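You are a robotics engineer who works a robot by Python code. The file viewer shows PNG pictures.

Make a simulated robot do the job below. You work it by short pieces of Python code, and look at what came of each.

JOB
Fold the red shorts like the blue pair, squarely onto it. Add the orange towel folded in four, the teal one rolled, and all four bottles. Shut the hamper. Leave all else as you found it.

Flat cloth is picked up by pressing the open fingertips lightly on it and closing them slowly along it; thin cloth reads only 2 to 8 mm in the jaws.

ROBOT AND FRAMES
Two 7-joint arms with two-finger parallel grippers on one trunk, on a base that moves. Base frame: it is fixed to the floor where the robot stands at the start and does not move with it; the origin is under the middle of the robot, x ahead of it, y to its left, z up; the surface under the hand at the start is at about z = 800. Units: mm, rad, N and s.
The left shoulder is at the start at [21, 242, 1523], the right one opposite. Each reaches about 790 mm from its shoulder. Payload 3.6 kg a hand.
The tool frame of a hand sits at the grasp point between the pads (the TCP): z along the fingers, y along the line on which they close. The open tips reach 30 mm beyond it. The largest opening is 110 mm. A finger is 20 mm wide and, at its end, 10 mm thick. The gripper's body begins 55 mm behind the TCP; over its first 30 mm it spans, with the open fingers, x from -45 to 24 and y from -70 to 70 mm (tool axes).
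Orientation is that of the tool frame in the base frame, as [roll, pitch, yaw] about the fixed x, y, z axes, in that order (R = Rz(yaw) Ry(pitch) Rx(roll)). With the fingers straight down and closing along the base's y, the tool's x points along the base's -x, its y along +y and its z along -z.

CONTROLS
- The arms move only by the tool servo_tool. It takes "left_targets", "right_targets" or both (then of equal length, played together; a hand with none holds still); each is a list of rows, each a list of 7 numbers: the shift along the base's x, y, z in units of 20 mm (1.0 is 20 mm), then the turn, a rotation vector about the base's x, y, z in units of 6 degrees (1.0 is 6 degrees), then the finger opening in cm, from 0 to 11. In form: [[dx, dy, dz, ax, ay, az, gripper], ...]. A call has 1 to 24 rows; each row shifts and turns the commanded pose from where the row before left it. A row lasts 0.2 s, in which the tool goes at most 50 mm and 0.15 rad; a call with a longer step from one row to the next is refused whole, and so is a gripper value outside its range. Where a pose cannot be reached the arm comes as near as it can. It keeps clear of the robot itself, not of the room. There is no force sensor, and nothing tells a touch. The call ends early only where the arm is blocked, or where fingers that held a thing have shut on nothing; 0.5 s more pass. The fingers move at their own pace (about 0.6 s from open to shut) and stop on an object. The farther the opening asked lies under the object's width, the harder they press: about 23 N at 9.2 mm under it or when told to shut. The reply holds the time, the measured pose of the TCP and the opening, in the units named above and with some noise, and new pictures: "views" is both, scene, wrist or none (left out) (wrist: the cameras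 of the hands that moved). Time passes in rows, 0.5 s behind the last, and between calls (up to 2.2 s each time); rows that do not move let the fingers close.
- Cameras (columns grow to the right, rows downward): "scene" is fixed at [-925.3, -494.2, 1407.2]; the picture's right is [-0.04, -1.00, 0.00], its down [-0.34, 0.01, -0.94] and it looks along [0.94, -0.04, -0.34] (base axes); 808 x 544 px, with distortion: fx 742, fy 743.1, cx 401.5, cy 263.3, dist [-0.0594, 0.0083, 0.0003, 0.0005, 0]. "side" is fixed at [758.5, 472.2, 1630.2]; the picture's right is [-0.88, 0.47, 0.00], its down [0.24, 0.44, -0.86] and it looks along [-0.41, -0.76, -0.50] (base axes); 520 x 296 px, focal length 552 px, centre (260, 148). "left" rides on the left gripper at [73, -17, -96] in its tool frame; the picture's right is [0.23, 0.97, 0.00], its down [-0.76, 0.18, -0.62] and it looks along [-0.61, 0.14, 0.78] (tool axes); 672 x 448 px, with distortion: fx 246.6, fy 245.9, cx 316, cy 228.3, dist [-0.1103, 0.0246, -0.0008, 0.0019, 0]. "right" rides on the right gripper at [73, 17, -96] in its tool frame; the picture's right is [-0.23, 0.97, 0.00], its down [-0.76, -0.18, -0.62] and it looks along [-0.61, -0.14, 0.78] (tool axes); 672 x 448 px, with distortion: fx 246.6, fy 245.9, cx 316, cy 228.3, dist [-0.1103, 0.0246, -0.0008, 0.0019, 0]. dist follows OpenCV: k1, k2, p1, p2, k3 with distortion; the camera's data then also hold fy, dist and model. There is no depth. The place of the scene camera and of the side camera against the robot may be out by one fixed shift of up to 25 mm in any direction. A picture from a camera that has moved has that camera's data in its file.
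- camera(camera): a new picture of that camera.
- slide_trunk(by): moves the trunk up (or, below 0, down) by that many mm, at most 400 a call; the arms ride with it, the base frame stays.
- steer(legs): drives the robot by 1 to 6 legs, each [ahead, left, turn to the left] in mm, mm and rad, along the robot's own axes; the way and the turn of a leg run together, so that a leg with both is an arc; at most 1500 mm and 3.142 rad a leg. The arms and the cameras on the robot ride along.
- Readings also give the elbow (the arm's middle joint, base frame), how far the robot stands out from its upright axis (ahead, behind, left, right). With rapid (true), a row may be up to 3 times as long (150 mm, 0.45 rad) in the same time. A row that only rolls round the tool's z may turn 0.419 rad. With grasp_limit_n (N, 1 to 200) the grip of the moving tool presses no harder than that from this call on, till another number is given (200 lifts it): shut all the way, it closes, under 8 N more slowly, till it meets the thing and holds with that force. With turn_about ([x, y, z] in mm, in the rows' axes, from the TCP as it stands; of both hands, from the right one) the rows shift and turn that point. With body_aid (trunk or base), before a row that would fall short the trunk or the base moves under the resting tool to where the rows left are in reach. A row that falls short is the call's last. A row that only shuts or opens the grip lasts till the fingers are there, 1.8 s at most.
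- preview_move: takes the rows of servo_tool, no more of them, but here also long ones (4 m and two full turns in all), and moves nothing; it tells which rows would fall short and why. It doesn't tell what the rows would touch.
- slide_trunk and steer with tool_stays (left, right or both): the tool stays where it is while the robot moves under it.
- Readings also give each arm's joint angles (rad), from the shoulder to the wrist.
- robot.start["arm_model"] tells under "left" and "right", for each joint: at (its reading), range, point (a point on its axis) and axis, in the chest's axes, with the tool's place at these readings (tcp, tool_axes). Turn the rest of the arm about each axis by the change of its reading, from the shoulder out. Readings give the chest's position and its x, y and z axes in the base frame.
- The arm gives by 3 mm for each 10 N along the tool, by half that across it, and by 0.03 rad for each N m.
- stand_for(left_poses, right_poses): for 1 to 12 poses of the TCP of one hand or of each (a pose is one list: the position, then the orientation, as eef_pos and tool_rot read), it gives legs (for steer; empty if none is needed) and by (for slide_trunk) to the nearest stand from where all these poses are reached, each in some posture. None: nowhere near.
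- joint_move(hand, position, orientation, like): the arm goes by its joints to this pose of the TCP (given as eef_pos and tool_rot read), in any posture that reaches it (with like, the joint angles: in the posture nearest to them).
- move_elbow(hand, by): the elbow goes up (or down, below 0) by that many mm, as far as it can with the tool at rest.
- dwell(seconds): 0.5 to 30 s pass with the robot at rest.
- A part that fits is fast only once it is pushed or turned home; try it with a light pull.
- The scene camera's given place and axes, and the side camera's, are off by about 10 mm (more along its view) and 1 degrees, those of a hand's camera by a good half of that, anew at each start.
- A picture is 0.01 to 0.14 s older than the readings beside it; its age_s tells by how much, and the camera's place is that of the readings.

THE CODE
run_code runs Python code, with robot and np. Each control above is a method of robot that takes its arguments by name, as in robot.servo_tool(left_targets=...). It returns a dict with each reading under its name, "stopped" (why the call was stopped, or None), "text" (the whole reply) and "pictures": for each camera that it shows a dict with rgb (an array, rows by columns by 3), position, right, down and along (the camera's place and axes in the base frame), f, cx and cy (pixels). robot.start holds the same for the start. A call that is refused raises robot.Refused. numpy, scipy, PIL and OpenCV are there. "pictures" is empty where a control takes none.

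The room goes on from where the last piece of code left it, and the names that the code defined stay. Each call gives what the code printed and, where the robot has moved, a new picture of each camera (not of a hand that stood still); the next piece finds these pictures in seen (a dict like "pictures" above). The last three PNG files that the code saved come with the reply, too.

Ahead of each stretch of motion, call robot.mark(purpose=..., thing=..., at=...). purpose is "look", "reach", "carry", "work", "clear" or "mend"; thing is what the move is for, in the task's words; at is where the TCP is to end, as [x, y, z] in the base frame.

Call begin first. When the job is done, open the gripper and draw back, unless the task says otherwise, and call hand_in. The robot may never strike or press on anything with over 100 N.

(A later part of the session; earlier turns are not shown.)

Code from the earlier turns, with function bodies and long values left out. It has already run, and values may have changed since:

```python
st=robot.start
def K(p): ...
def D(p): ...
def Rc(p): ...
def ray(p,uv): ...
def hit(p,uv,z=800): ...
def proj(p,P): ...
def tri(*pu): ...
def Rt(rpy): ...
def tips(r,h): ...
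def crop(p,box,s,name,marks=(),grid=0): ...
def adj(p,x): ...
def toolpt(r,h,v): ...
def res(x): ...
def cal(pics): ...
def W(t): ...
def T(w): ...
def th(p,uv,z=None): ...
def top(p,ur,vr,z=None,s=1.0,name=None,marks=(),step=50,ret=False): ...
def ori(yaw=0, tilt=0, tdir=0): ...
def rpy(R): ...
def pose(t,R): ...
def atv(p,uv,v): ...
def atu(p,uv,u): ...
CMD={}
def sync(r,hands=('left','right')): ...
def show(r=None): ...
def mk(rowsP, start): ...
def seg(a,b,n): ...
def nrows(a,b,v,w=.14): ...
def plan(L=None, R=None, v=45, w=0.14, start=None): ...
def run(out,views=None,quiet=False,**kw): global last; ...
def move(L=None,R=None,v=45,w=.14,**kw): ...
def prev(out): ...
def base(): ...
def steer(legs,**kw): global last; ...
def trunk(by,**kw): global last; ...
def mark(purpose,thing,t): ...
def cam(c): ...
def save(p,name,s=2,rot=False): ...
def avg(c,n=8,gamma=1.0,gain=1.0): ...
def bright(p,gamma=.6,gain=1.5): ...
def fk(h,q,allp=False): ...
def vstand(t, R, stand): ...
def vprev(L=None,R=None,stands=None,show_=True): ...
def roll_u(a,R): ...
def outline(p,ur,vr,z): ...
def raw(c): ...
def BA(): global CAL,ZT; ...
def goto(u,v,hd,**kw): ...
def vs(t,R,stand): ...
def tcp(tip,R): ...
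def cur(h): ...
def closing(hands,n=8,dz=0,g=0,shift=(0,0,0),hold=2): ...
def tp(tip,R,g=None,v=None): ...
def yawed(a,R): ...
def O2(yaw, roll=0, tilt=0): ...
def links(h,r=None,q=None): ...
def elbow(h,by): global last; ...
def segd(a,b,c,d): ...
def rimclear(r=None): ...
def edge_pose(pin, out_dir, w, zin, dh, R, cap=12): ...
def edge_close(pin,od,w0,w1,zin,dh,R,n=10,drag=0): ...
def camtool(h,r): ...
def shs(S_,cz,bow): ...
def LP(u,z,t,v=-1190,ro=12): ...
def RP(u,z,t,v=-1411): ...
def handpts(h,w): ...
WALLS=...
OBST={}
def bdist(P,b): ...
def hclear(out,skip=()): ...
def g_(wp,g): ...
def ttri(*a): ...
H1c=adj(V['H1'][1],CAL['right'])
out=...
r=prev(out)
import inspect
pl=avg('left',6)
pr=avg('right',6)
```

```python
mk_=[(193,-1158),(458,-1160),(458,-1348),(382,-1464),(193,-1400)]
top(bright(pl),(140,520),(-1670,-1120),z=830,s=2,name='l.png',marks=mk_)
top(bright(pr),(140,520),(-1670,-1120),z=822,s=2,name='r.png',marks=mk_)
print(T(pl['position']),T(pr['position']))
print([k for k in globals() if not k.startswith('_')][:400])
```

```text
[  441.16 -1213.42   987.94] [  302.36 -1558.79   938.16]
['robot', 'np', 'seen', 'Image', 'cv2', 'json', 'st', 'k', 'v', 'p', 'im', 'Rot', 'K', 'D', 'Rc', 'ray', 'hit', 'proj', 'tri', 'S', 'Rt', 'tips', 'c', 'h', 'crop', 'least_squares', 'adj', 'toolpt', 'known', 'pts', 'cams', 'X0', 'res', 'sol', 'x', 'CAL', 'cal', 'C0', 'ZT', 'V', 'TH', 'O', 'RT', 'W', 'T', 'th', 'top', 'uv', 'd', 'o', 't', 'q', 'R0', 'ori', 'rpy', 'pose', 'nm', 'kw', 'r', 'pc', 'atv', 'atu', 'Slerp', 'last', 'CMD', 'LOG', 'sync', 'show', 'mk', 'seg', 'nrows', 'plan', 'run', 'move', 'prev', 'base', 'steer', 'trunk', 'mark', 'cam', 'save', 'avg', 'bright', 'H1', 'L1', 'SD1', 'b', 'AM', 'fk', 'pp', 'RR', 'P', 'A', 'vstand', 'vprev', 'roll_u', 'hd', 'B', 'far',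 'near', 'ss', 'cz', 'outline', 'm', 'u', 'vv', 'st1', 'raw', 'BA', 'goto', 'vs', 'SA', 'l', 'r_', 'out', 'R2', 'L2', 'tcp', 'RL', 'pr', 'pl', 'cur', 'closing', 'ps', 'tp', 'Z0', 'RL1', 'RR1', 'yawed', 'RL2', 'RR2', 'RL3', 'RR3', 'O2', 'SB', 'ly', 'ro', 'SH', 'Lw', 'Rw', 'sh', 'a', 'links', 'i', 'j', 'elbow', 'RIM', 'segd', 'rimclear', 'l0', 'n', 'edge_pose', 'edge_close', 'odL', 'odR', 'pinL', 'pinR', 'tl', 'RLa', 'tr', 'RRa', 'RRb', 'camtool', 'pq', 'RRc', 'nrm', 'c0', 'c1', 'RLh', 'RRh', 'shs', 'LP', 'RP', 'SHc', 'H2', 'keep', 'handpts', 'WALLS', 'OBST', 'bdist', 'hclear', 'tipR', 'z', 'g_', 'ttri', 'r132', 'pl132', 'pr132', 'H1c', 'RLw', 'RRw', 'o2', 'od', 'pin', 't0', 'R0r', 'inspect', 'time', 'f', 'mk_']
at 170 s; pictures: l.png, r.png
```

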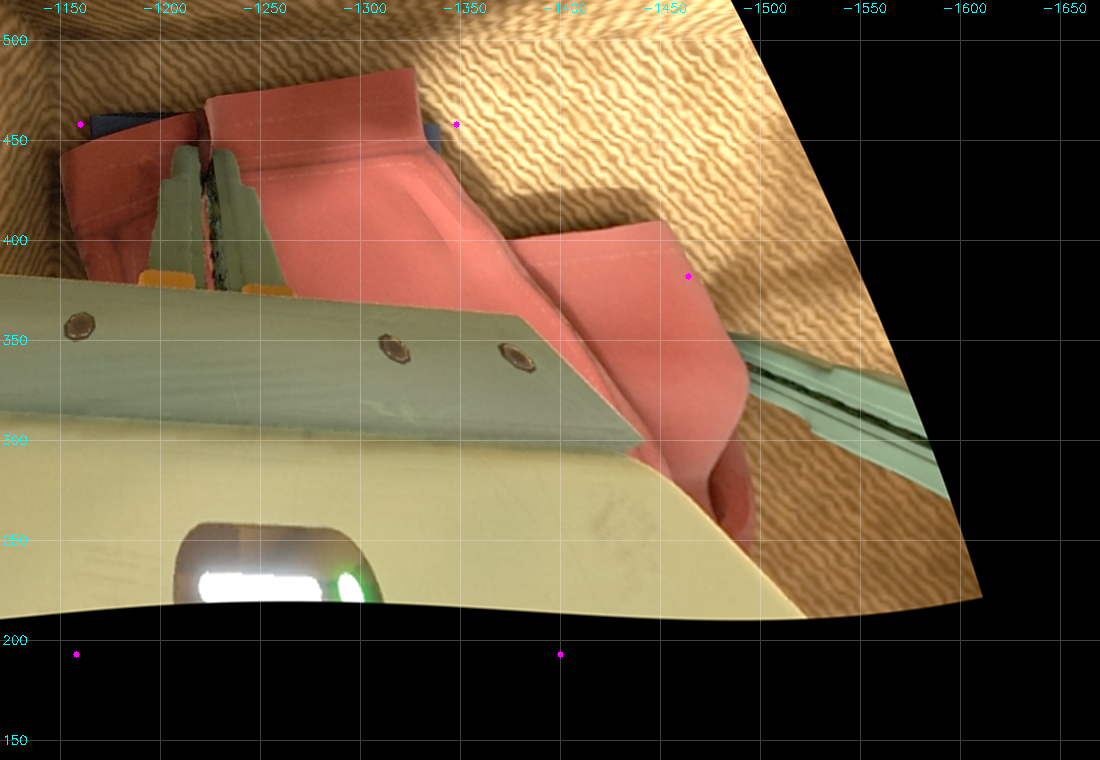

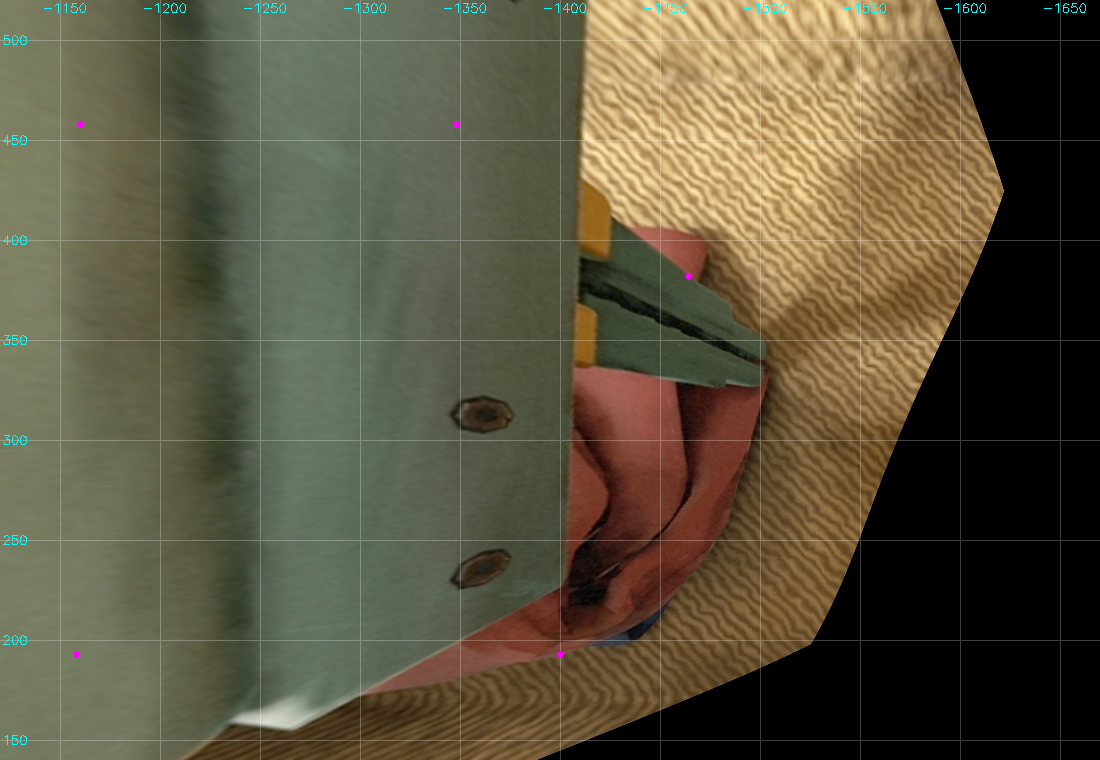

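```python
RLw=CMD['left'][1]; RRw=CMD['right'][1]
tipL=T(CMD['left'][0]+30*RLw[:,2]); tipR=T(CMD['right'][0]+30*RRw[:,2]); print(tipL,tipR)
mark('work','red shorts',tcp((436,-1233,834),RLw))
out=plan(L=[tp((436,-1218,834),RLw,0,8),tp((436,-1233,834),RLw,34,5)],
         R=[tp((350,-1479,819),RRw,0,8),tp((355,-1481,822),RRw,24,5)])
for h in out: out[h]+= [out[h][-1]]
print(len(out['left'])); hclear(out); prev(out)
run(out)
pl=avg('left',4); save(pl,'l.png',2)
pr=avg('right',4); save(pr,'r.png',2)
```

```text
[  438. -1218.   848.] [  340. -1489.   821.]
6
left {'back': (19, 0), 'left': (26, 1)}
right {}
every row is in reach
left T [  423.6 -1231.7   861.3] err [1.6 1.3 0.8] z [ 0.47  0.   -0.88] y [-0.09 -0.99 -0.05] grip 33.2 elb [  199. -1014.  1162.] q [ 1.48  0.15 -1.98  1.08  1.35 -1.11 -1.51]
right T [  352.7 -1481.6   849.9] err [ 0.4 -0.6 -2. ] z [ 0.09  0.   -1.  ] y [-0.99  0.14 -0.09] grip 24.3 elb [   94. -1580.  1164.] q [ 1.48  0.31 -1.93  0.96  1.94 -1.22 -0.57]
base [ -206.2  -1210.23] -9.9 chest [ -165.33 -1217.93  1236.7 ] t 171.1 stopped None
at 171 s; pictures: scene, right, left, side, l.png, r.png
```

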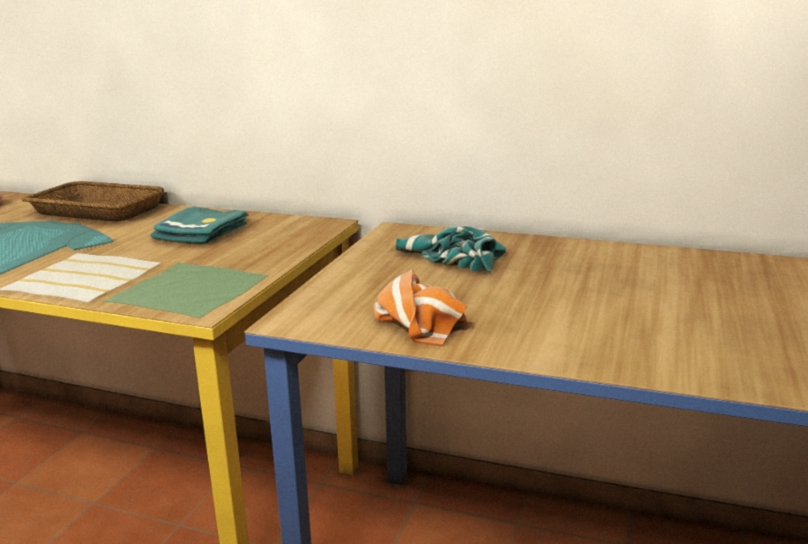

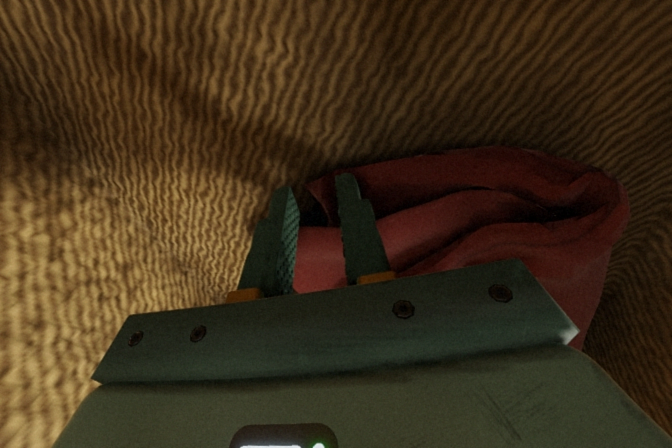

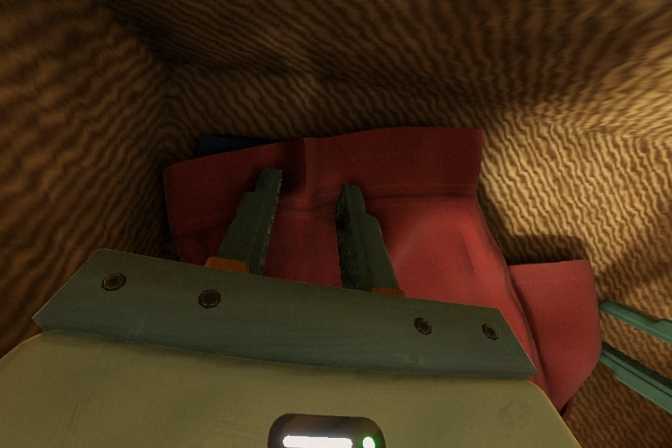

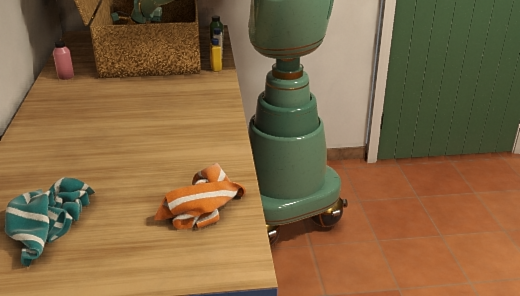

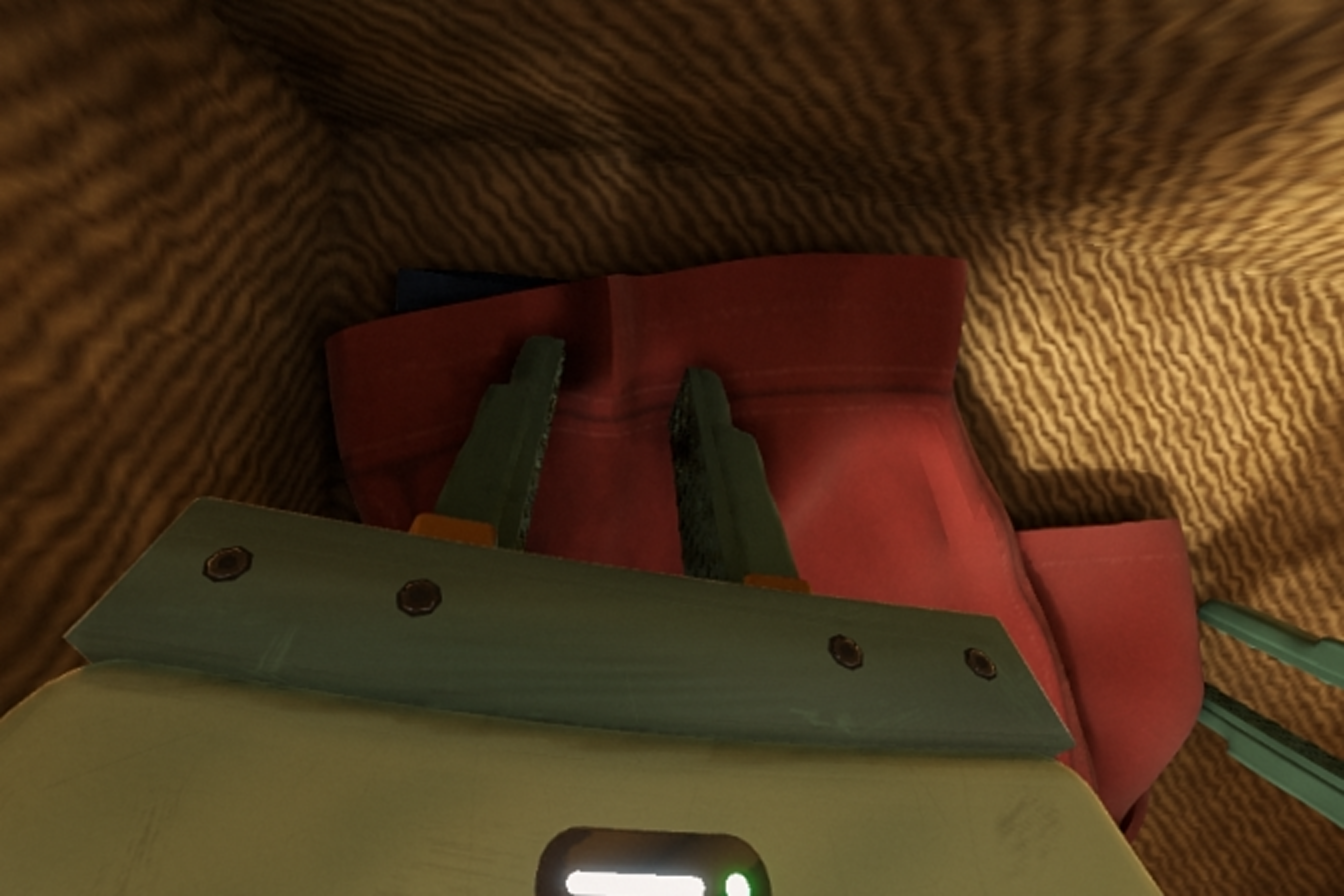

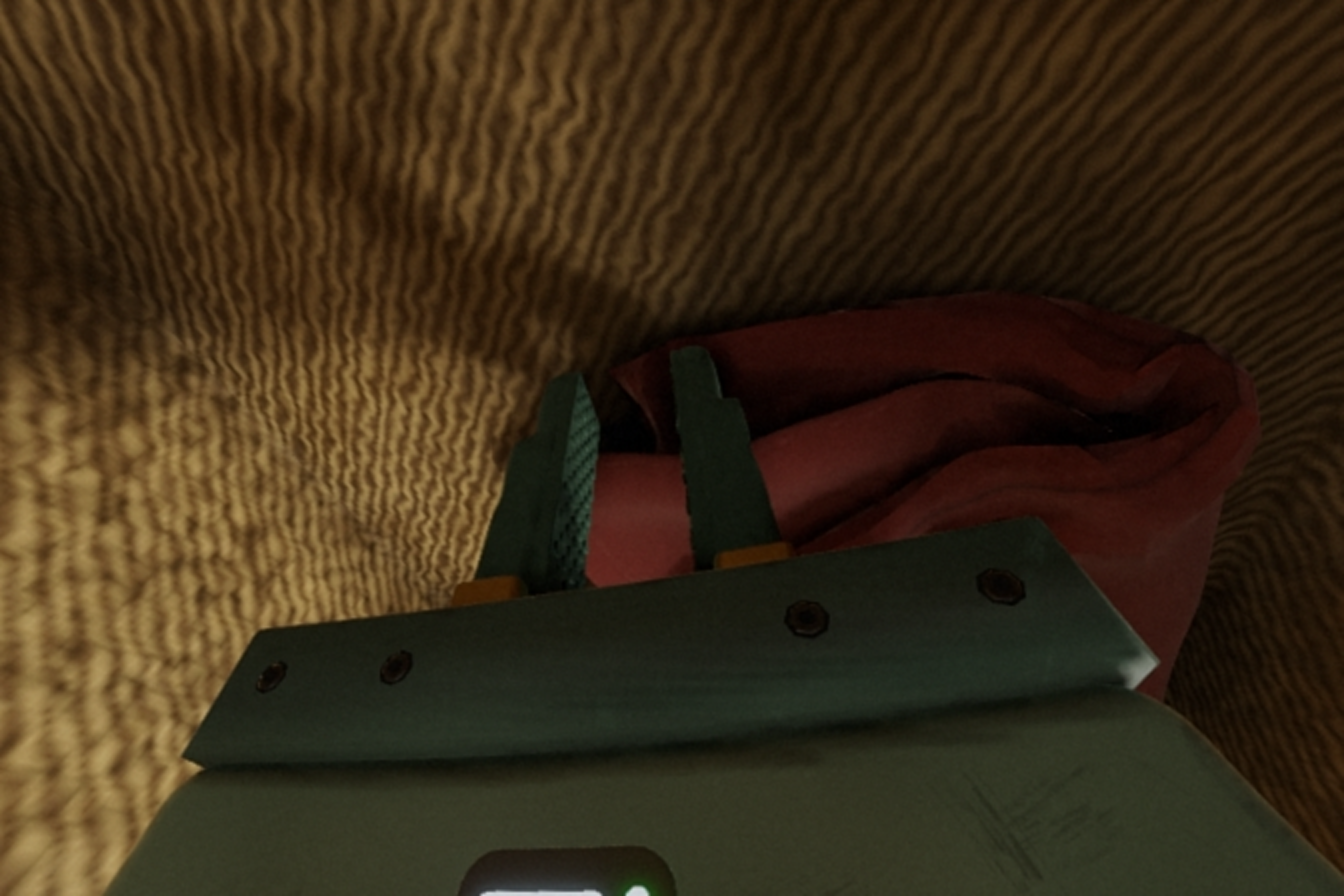

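```python
print(links('left')[1], links('right')[1], st['chest position'] if 'chest position' in st else None)
mark('clear','red shorts',tcp((340,-1260,1050),O2(174,0,15)))
out=plan(L=[tp((425,-1235,870),RLw,34),tp((345,-1255,955),O2(174,0,15),34)],R=[tp((355,-1483,865),RRw,24),tp((335,-1480,950),RRw,24)])
hclear(out); prev(out)
run(out); rimclear()
trunk(95)
pl=avg('left',6); pr=avg('right',6)
top(bright(pl),(140,520),(-1670,-1120),z=828,s=2,name='l.png',marks=mk_)
top(bright(pr),(140,520),(-1670,-1120),z=828,s=2,name='r.png',marks=mk_)
```

```text
[-104.72 -982.74 1234.73] [ -187.36 -1459.11  1234.99] [1.6, -0.4, 1523.0]
left {'back': (44, 0), 'left': (43, 0)}
right {}
every row is in reach
left T [  337.5 -1256.3   983.5] err [ 0.3 -1.3 -0.5] z [ 0.26  0.   -0.97] y [-0.1  -0.99 -0.03] grip 33.8 elb [ 208. -989. 1250.] q [ 1.76  0.24 -1.9   1.48  1.83 -1.46 -1.35]
right T [  331.7 -1480.3   978.3] err [-0.7 -0.3 -1.6] z [ 0.08 -0.   -1.  ] y [-0.99  0.14 -0.08] grip 24.3 elb [   78. -1625.  1248.] q [ 1.76  0.47 -1.93  1.33  2.08 -1.43 -0.34]
base [ -206.17 -1210.33] -9.9 chest [ -164.74 -1218.35  1236.6 ] t 173.1 stopped None
left rim dist: upper 286 fore 207 wrist 181
right rim dist: upper 263 fore 226 wrist 216
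left T [  338.2 -1256.2  1076.9] err [0. 0. 0.] z [ 0.26 -0.   -0.97] y [-0.1  -0.99 -0.02] grip 33.8 elb [ 186. -987. 1290.] q [ 1.49  0.24 -1.61  1.38  1.72 -1.7  -1.39]
right T [  333.  -1481.5  1071.8] err [0. 0. 0.] z [ 0.08  0.   -1.  ] y [-0.99  0.14 -0.08] grip 24.3 elb [   59. -1613.  1279.] q [ 1.44  0.45 -1.47  1.2   1.91 -1.76 -0.31]
base [ -206.17 -1210.33] -9.9 chest [ -184.26 -1215.32  1331.  ] t 174.8 stopped None
at 175 s; pictures: scene, right, left, side, l.png, r.png
```

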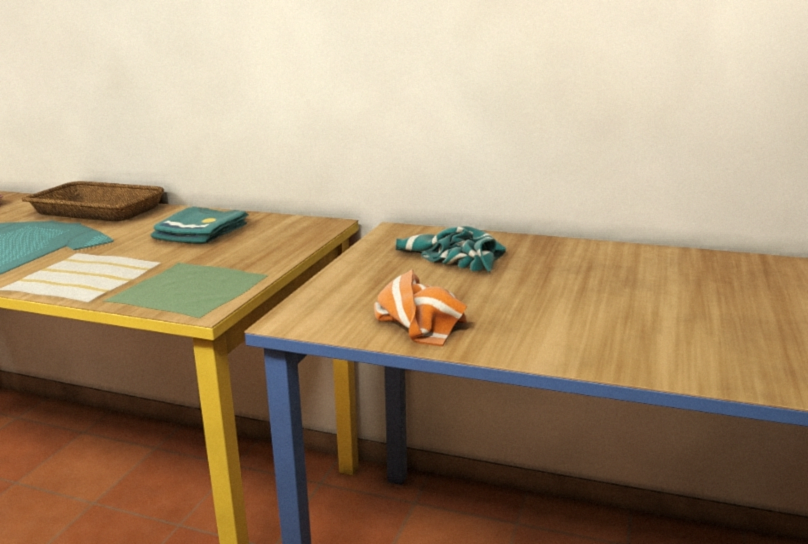

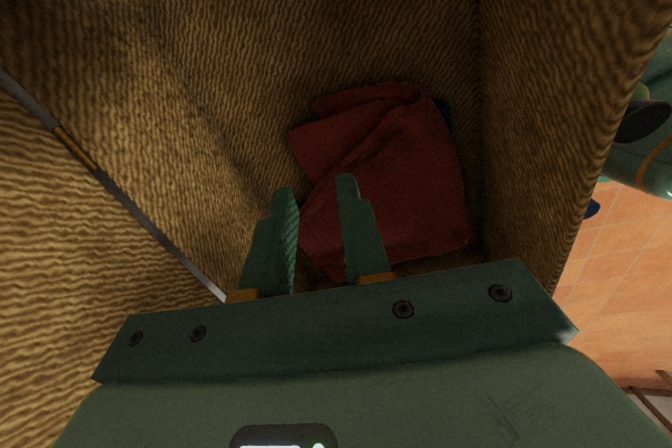

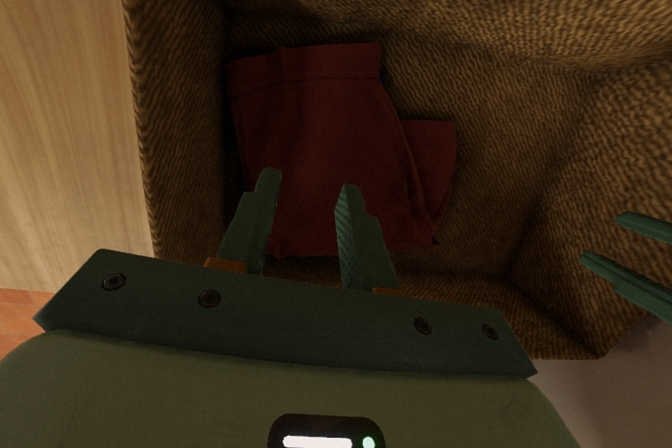

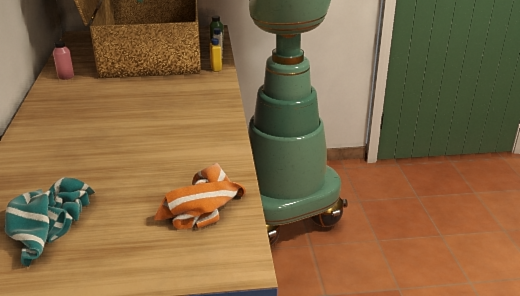

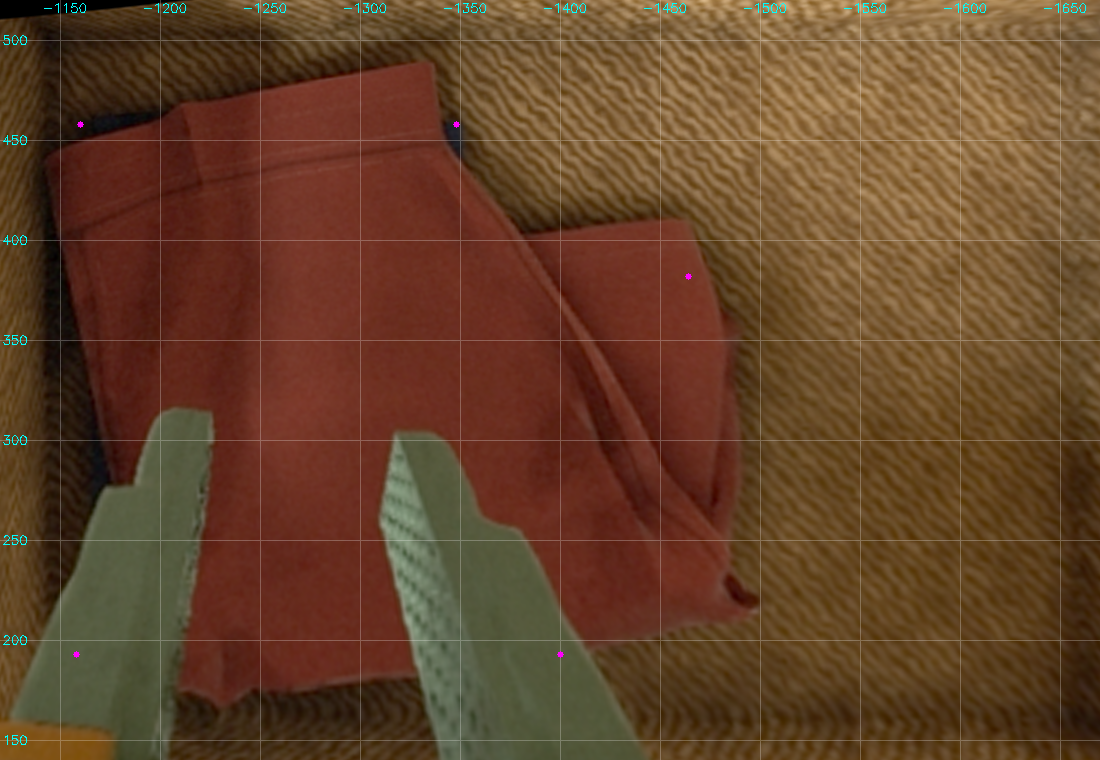

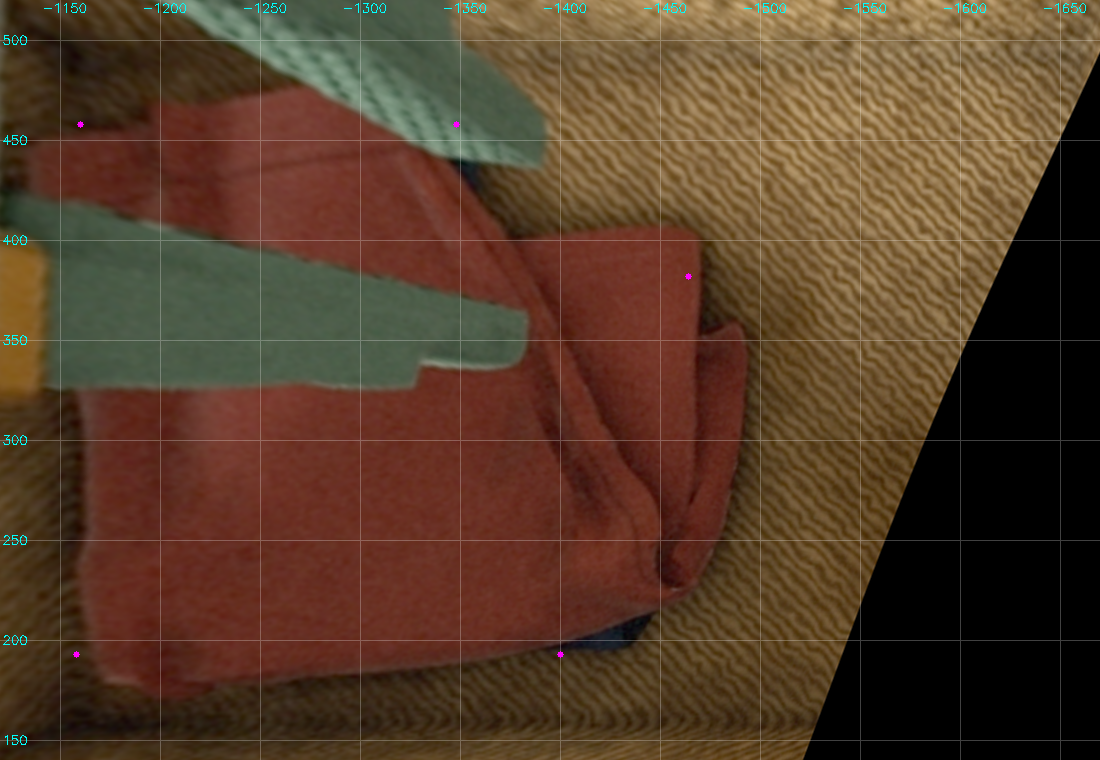

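```python
pl=avg('left',12); pr=avg('right',12); PL175,PR175=pl,pr
crop(bright(pl,.55,2.2),(200,20,480,290),4,'l.png',grid=20)
crop(bright(pr,.55,2.2),(260,60,500,300),4,'r.png',grid=20)
top(bright(H1c),(140,520),(-1670,-1120),z=822,s=2,name='b.png',marks=mk_)
print(T(pl['position']),T(pr['position']),T(H1c['position']))
```

```text
[  380.77 -1250.82  1184.74] [  297.67 -1550.64  1161.16] [   42.84 -1312.5   1342.61]
at 175 s; pictures: l.png, r.png, b.png
```

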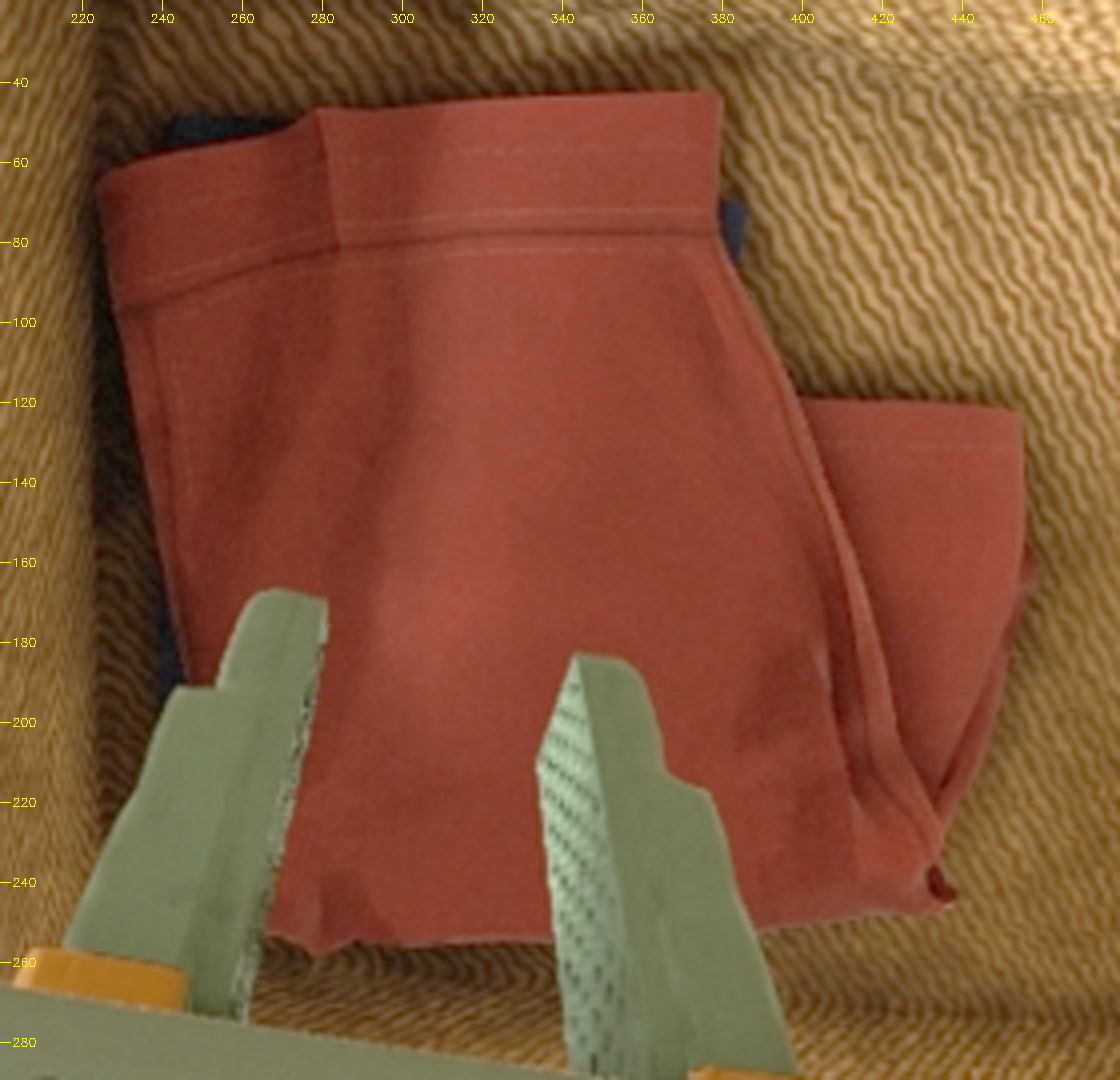

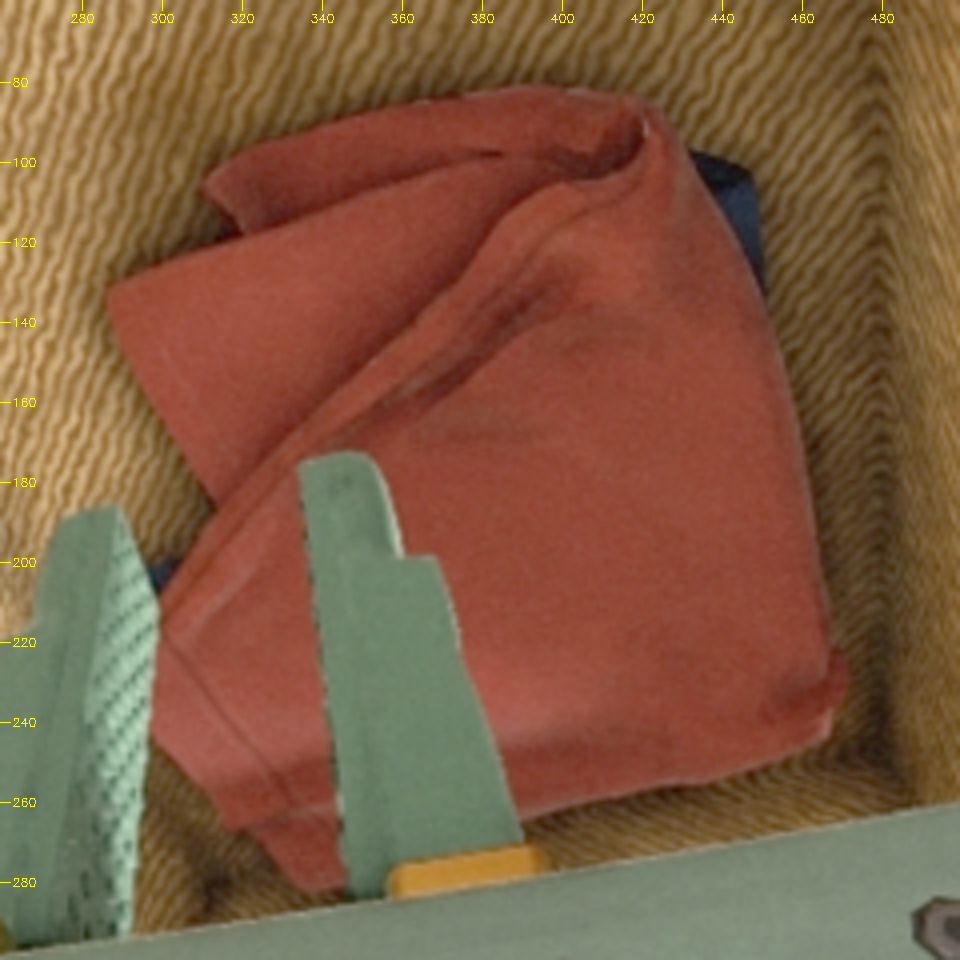

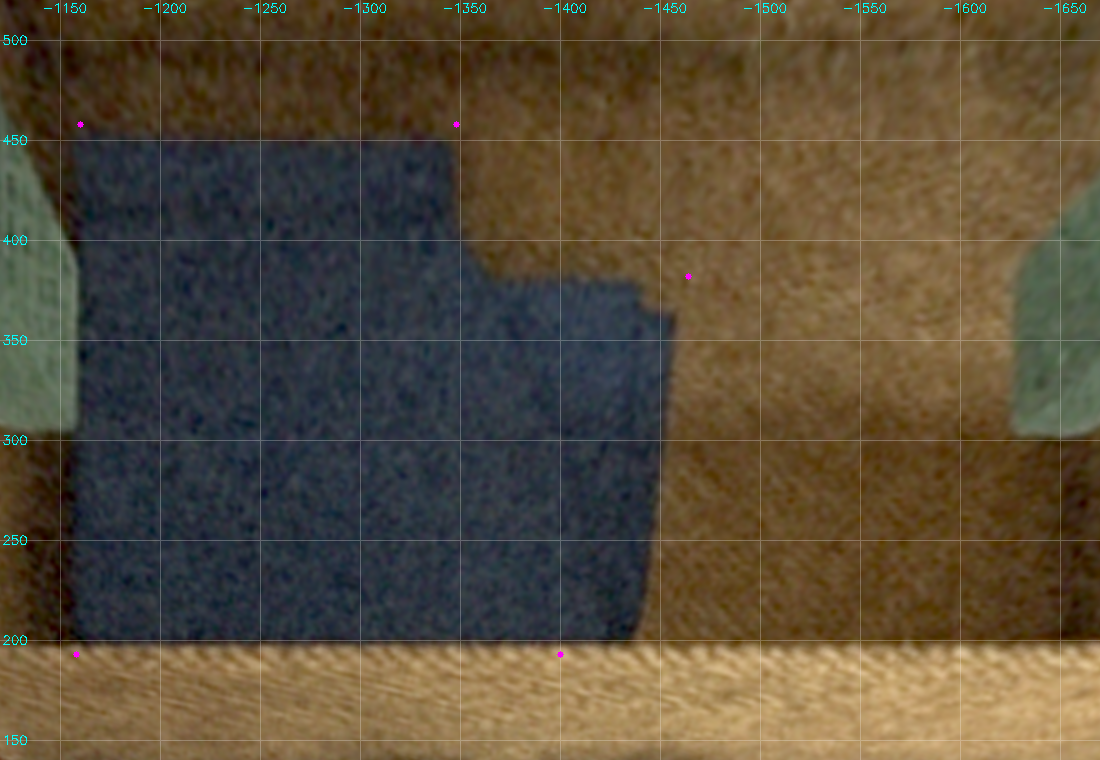

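```python
def c4(x,y,b): return (b[0]+x/4-.5,b[1]+y/4-.5)
bl=(200,20); br=(260,60)
for nm,a,b in [('waistL',(97,180),(303,888)),('ridge',(318,108),(228,828)),('band R',(720,237),(160,632)),('hem2',(1020,410),(105,293)),('hem1',(1035,555),(200,185)),('foldR',(955,897),(645,125)),('foldL nub',(320,953),(848,685))]:
    print(nm,ttri((pl,c4(*a,bl)),(pr,c4(*b,br))))
for nm,a in [('waistR',(720,95)),('seam',(185,680)),('fold mid',(550,938)),('fold mid2',(760,928))]:
    print(nm,[th(pl,c4(*a,bl),z).round() for z in(832,845)])
for nm,a in [('blue WL',(172,118)),('blue WL2',(290,120)),('blue WR',(745,205)),('blue L',(160,690))]:
    print(nm,th(pl,c4(*a,bl),820).round())
for nm,a in [('foldL',(828,738)),('seam',(600,795)),('fold',(800,430)),('fold',(760,300)),('fold',(690,170))]:
    print(nm,[th(pr,c4(*a,br),z).round() for z in(832,845)])
for nm,a in [('blue FR',(752,172)),('blue F',(763,280))]:
    print(nm,th(pr,c4(*a,br),818).round())
```

```text
waistL (array([  442.8, -1144.5,   832.7]), [2.3, 2.3])
ridge (array([  463.3, -1211.5,   840.9]), [2.1, 2.1])
band R (array([  442.6, -1338.2,   844.7]), [2.6, 2.6])
hem2 (array([  409.4, -1466.7,   819.8]), [2.8, 2.8])
hem1 (array([  361.5, -1488.2,   822.8]), [0.9, 0.9])
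foldR (array([  235.9, -1470.3,   868.5]), [1.5, 1.5])
foldL nub (array([  183.2, -1233.2,   855.9]), [1.5, 1.5])
waistR [array([[  488., -1334.,   832.]]), array([[  484., -1331.,   845.]])]
seam [array([[  281., -1176.,   832.]]), array([[  284., -1179.,   845.]])]
fold mid [array([[  187., -1326.,   832.]]), array([[  194., -1323.,   845.]])]
fold mid2 [array([[  199., -1413.,   832.]]), array([[  206., -1407.,   845.]])]
blue WL [[  463. -1164.   820.]]
blue WL2 [[  466. -1201.   820.]]
blue WR [[  461. -1352.   820.]]
blue L [[  272. -1164.   820.]]
foldL [array([[  181., -1176.,   832.]]), array([[  186., -1191.,   845.]])]
seam [array([[  285., -1171.,   832.]]), array([[  286., -1186.,   845.]])]
fold [array([[  189., -1340.,   832.]]), array([[  193., -1349.,   845.]])]
fold [array([[  199., -1394.,   832.]]), array([[  203., -1400.,   845.]])]
fold [array([[  215., -1442.,   832.]]), array([[  219., -1447.,   845.]])]
blue FR [[  193. -1431.   818.]]
blue F [[  193. -1394.   818.]]
at 175 s; pictures: none, as the robot has not moved
```

```python
Ra=O2(103,0,-9)
out=plan(R=[tp((305,-1465,935),O2(92,0,-2),45),tp((240,-1432,885),Ra,56)])
o_all=plan(R=[tp((305,-1465,935),O2(92,0,-2),45),tp((240,-1432,885),Ra,56),tp((232,-1430,835),Ra,56),tp((222,-1432,835),Ra,0),tp((198,-1400,835),O2(93,0,-10),0),tp((205,-1400,838),O2(93,0,-10),30)])
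hclear(o_all); prev(o_all)
mark('mend','red shorts',tcp((232,-1430,835),Ra))
run(out); rimclear()
pr=avg('right',6); pl=avg('left',6)
save(bright(pr,.7,1.6),'r.png',2); save(bright(pl,.7,1.6),'l.png',2)
```

```text
right {'front': (3, 9)}
every row is in reach
left T [  337.4 -1256.7  1078.1] err [-0.8 -0.5  1.2] z [ 0.26 -0.   -0.97] y [-0.1  -0.99 -0.02] grip 33.8 elb [ 186. -986. 1291.] q [ 1.49  0.24 -1.61  1.37  1.73 -1.7  -1.39]
right T [  244.9 -1431.5   916.6] err [0.2 0.5 2. ] z [-0.15 -0.   -0.99] y [-0.96 -0.23  0.15] grip 56.4 elb [   44. -1584.  1194.] q [ 1.15  0.36 -1.53  1.18  1.81 -1.69 -0.62]
base [ -206.17 -1210.33] -9.9 chest [ -185.21 -1214.83  1331.5 ] t 177.2 stopped None
left rim dist: upper 327 fore 280 wrist 254
right rim dist: upper 223 fore 151 wrist 136
at 177 s; pictures: scene, right, side, r.png, l.png
```

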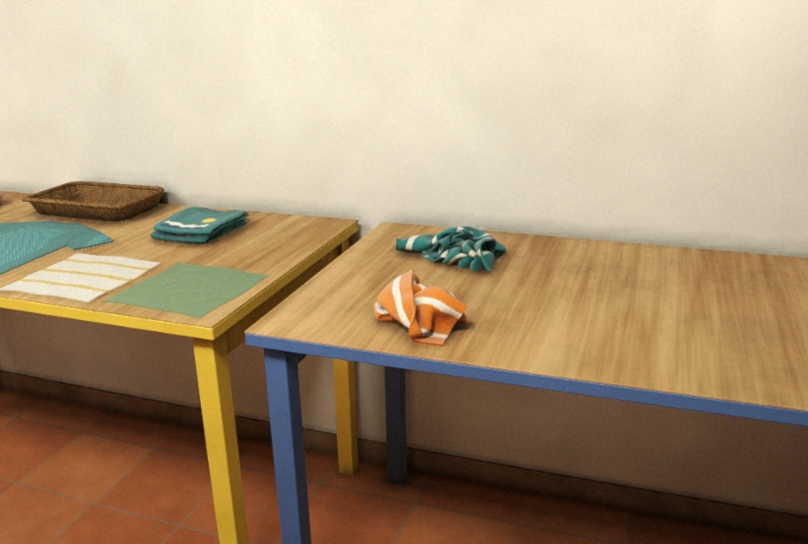

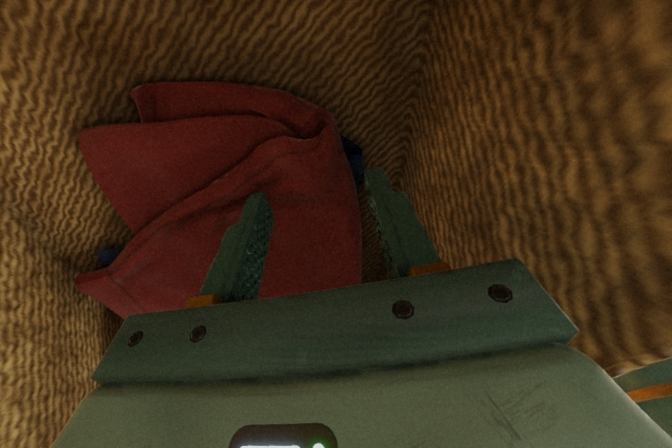

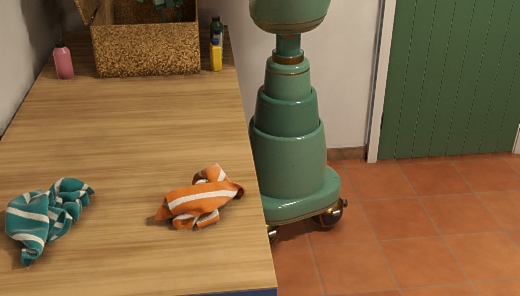

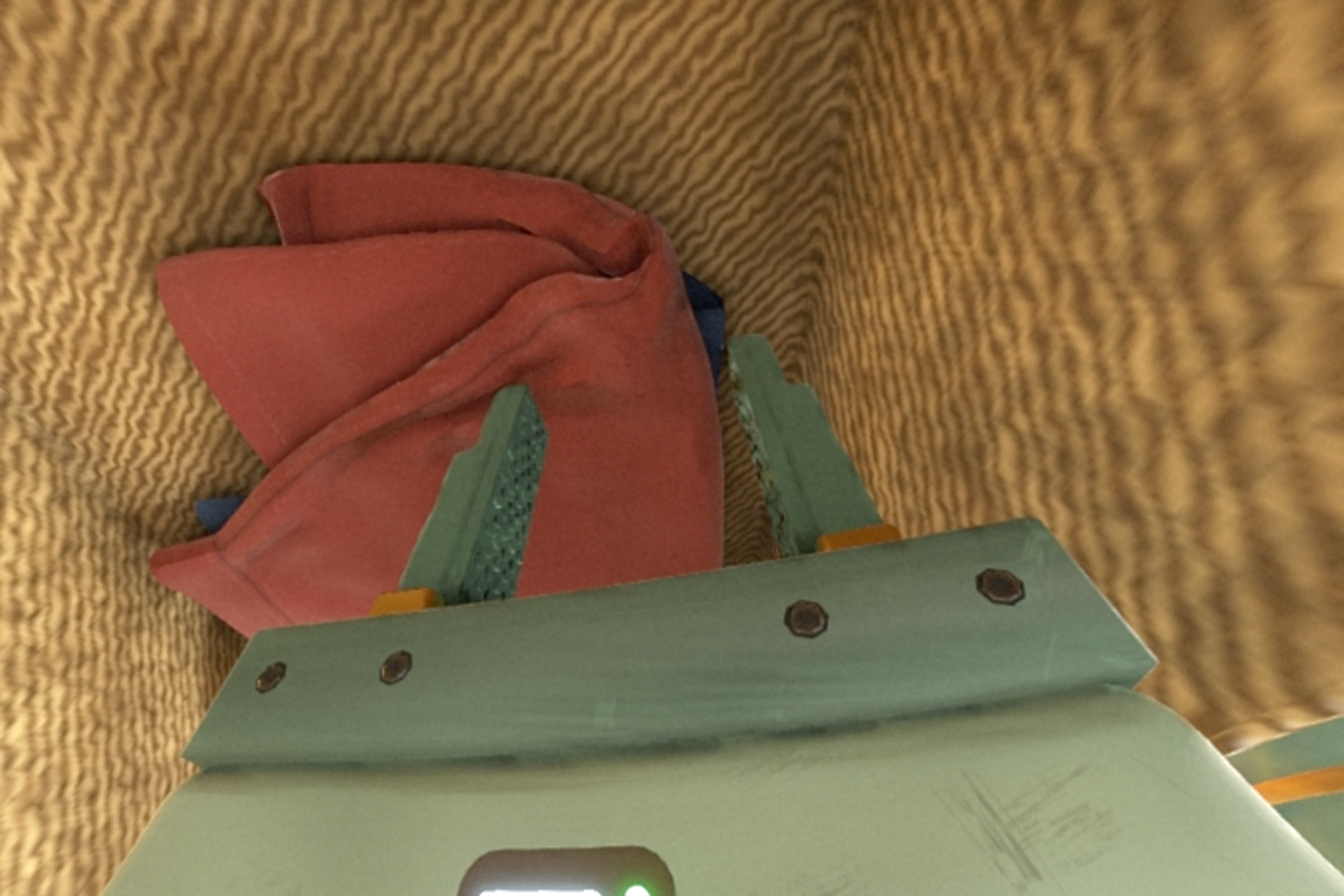

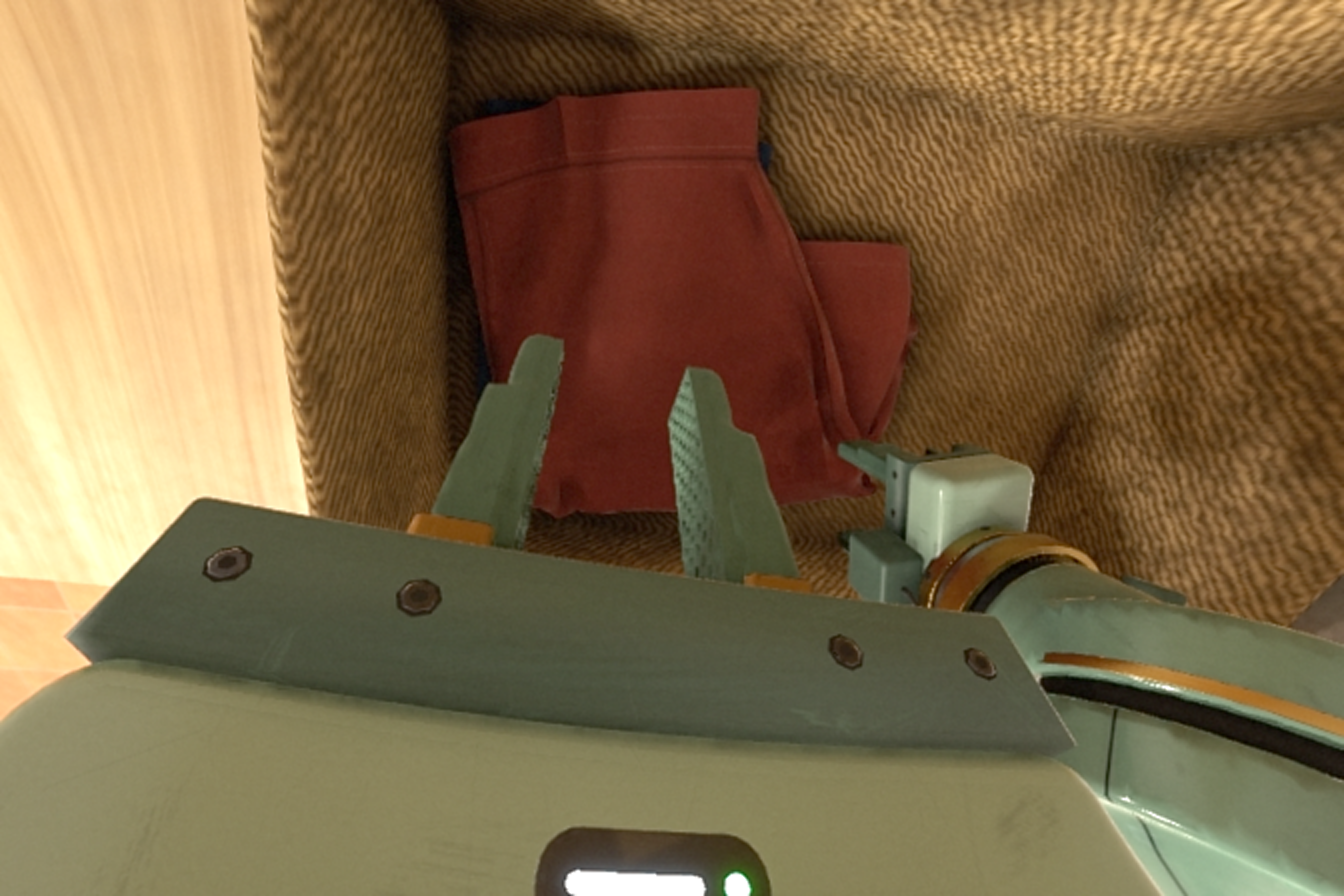

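```python
Ra=O2(103,0,-10)
mark('mend','red shorts',tcp((200,-1398,835),O2(94,0,-14)))
out=plan(R=[tp((231,-1428,850),Ra,56),tp((231,-1428,836),Ra,56,8)])
o2=plan(R=[tp((225,-1430,833),Ra,0,.95)],start={'right':out['right'][-1]})
out['right']+=o2['right']+[o2['right'][-1]]*2
print(len(out['right'])); hclear(out)
run(out)
pr=avg('right',6); pl=avg('left',6)
save(bright(pr,.7,1.6),'r.png',2); top(bright(pl),(140,520),(-1670,-1120),z=835,s=2,name='l.png',marks=mk_)
```

```text
13
right {'front': (28, 12)}
left T [  337.5 -1256.4  1078.2] err [-0.7 -0.3  1.3] z [ 0.26 -0.   -0.97] y [-0.1  -0.99 -0.02] grip 33.8 elb [ 186. -986. 1291.] q [ 1.49  0.24 -1.61  1.37  1.73 -1.7  -1.39]
right T [  230.3 -1428.5   865.1] err [0.1 1.5 2.6] z [-0.17 -0.   -0.99] y [-0.96 -0.22  0.16] grip 8.9 elb [   36. -1569.  1168.] q [ 1.05  0.32 -1.53  1.07  1.72 -1.59 -0.7 ]
base [ -206.07 -1210.29] -9.9 chest [ -185.18 -1214.61  1331.5 ] t 181.7 stopped None
at 185 s; pictures: scene, right, side, r.png, l.png
```

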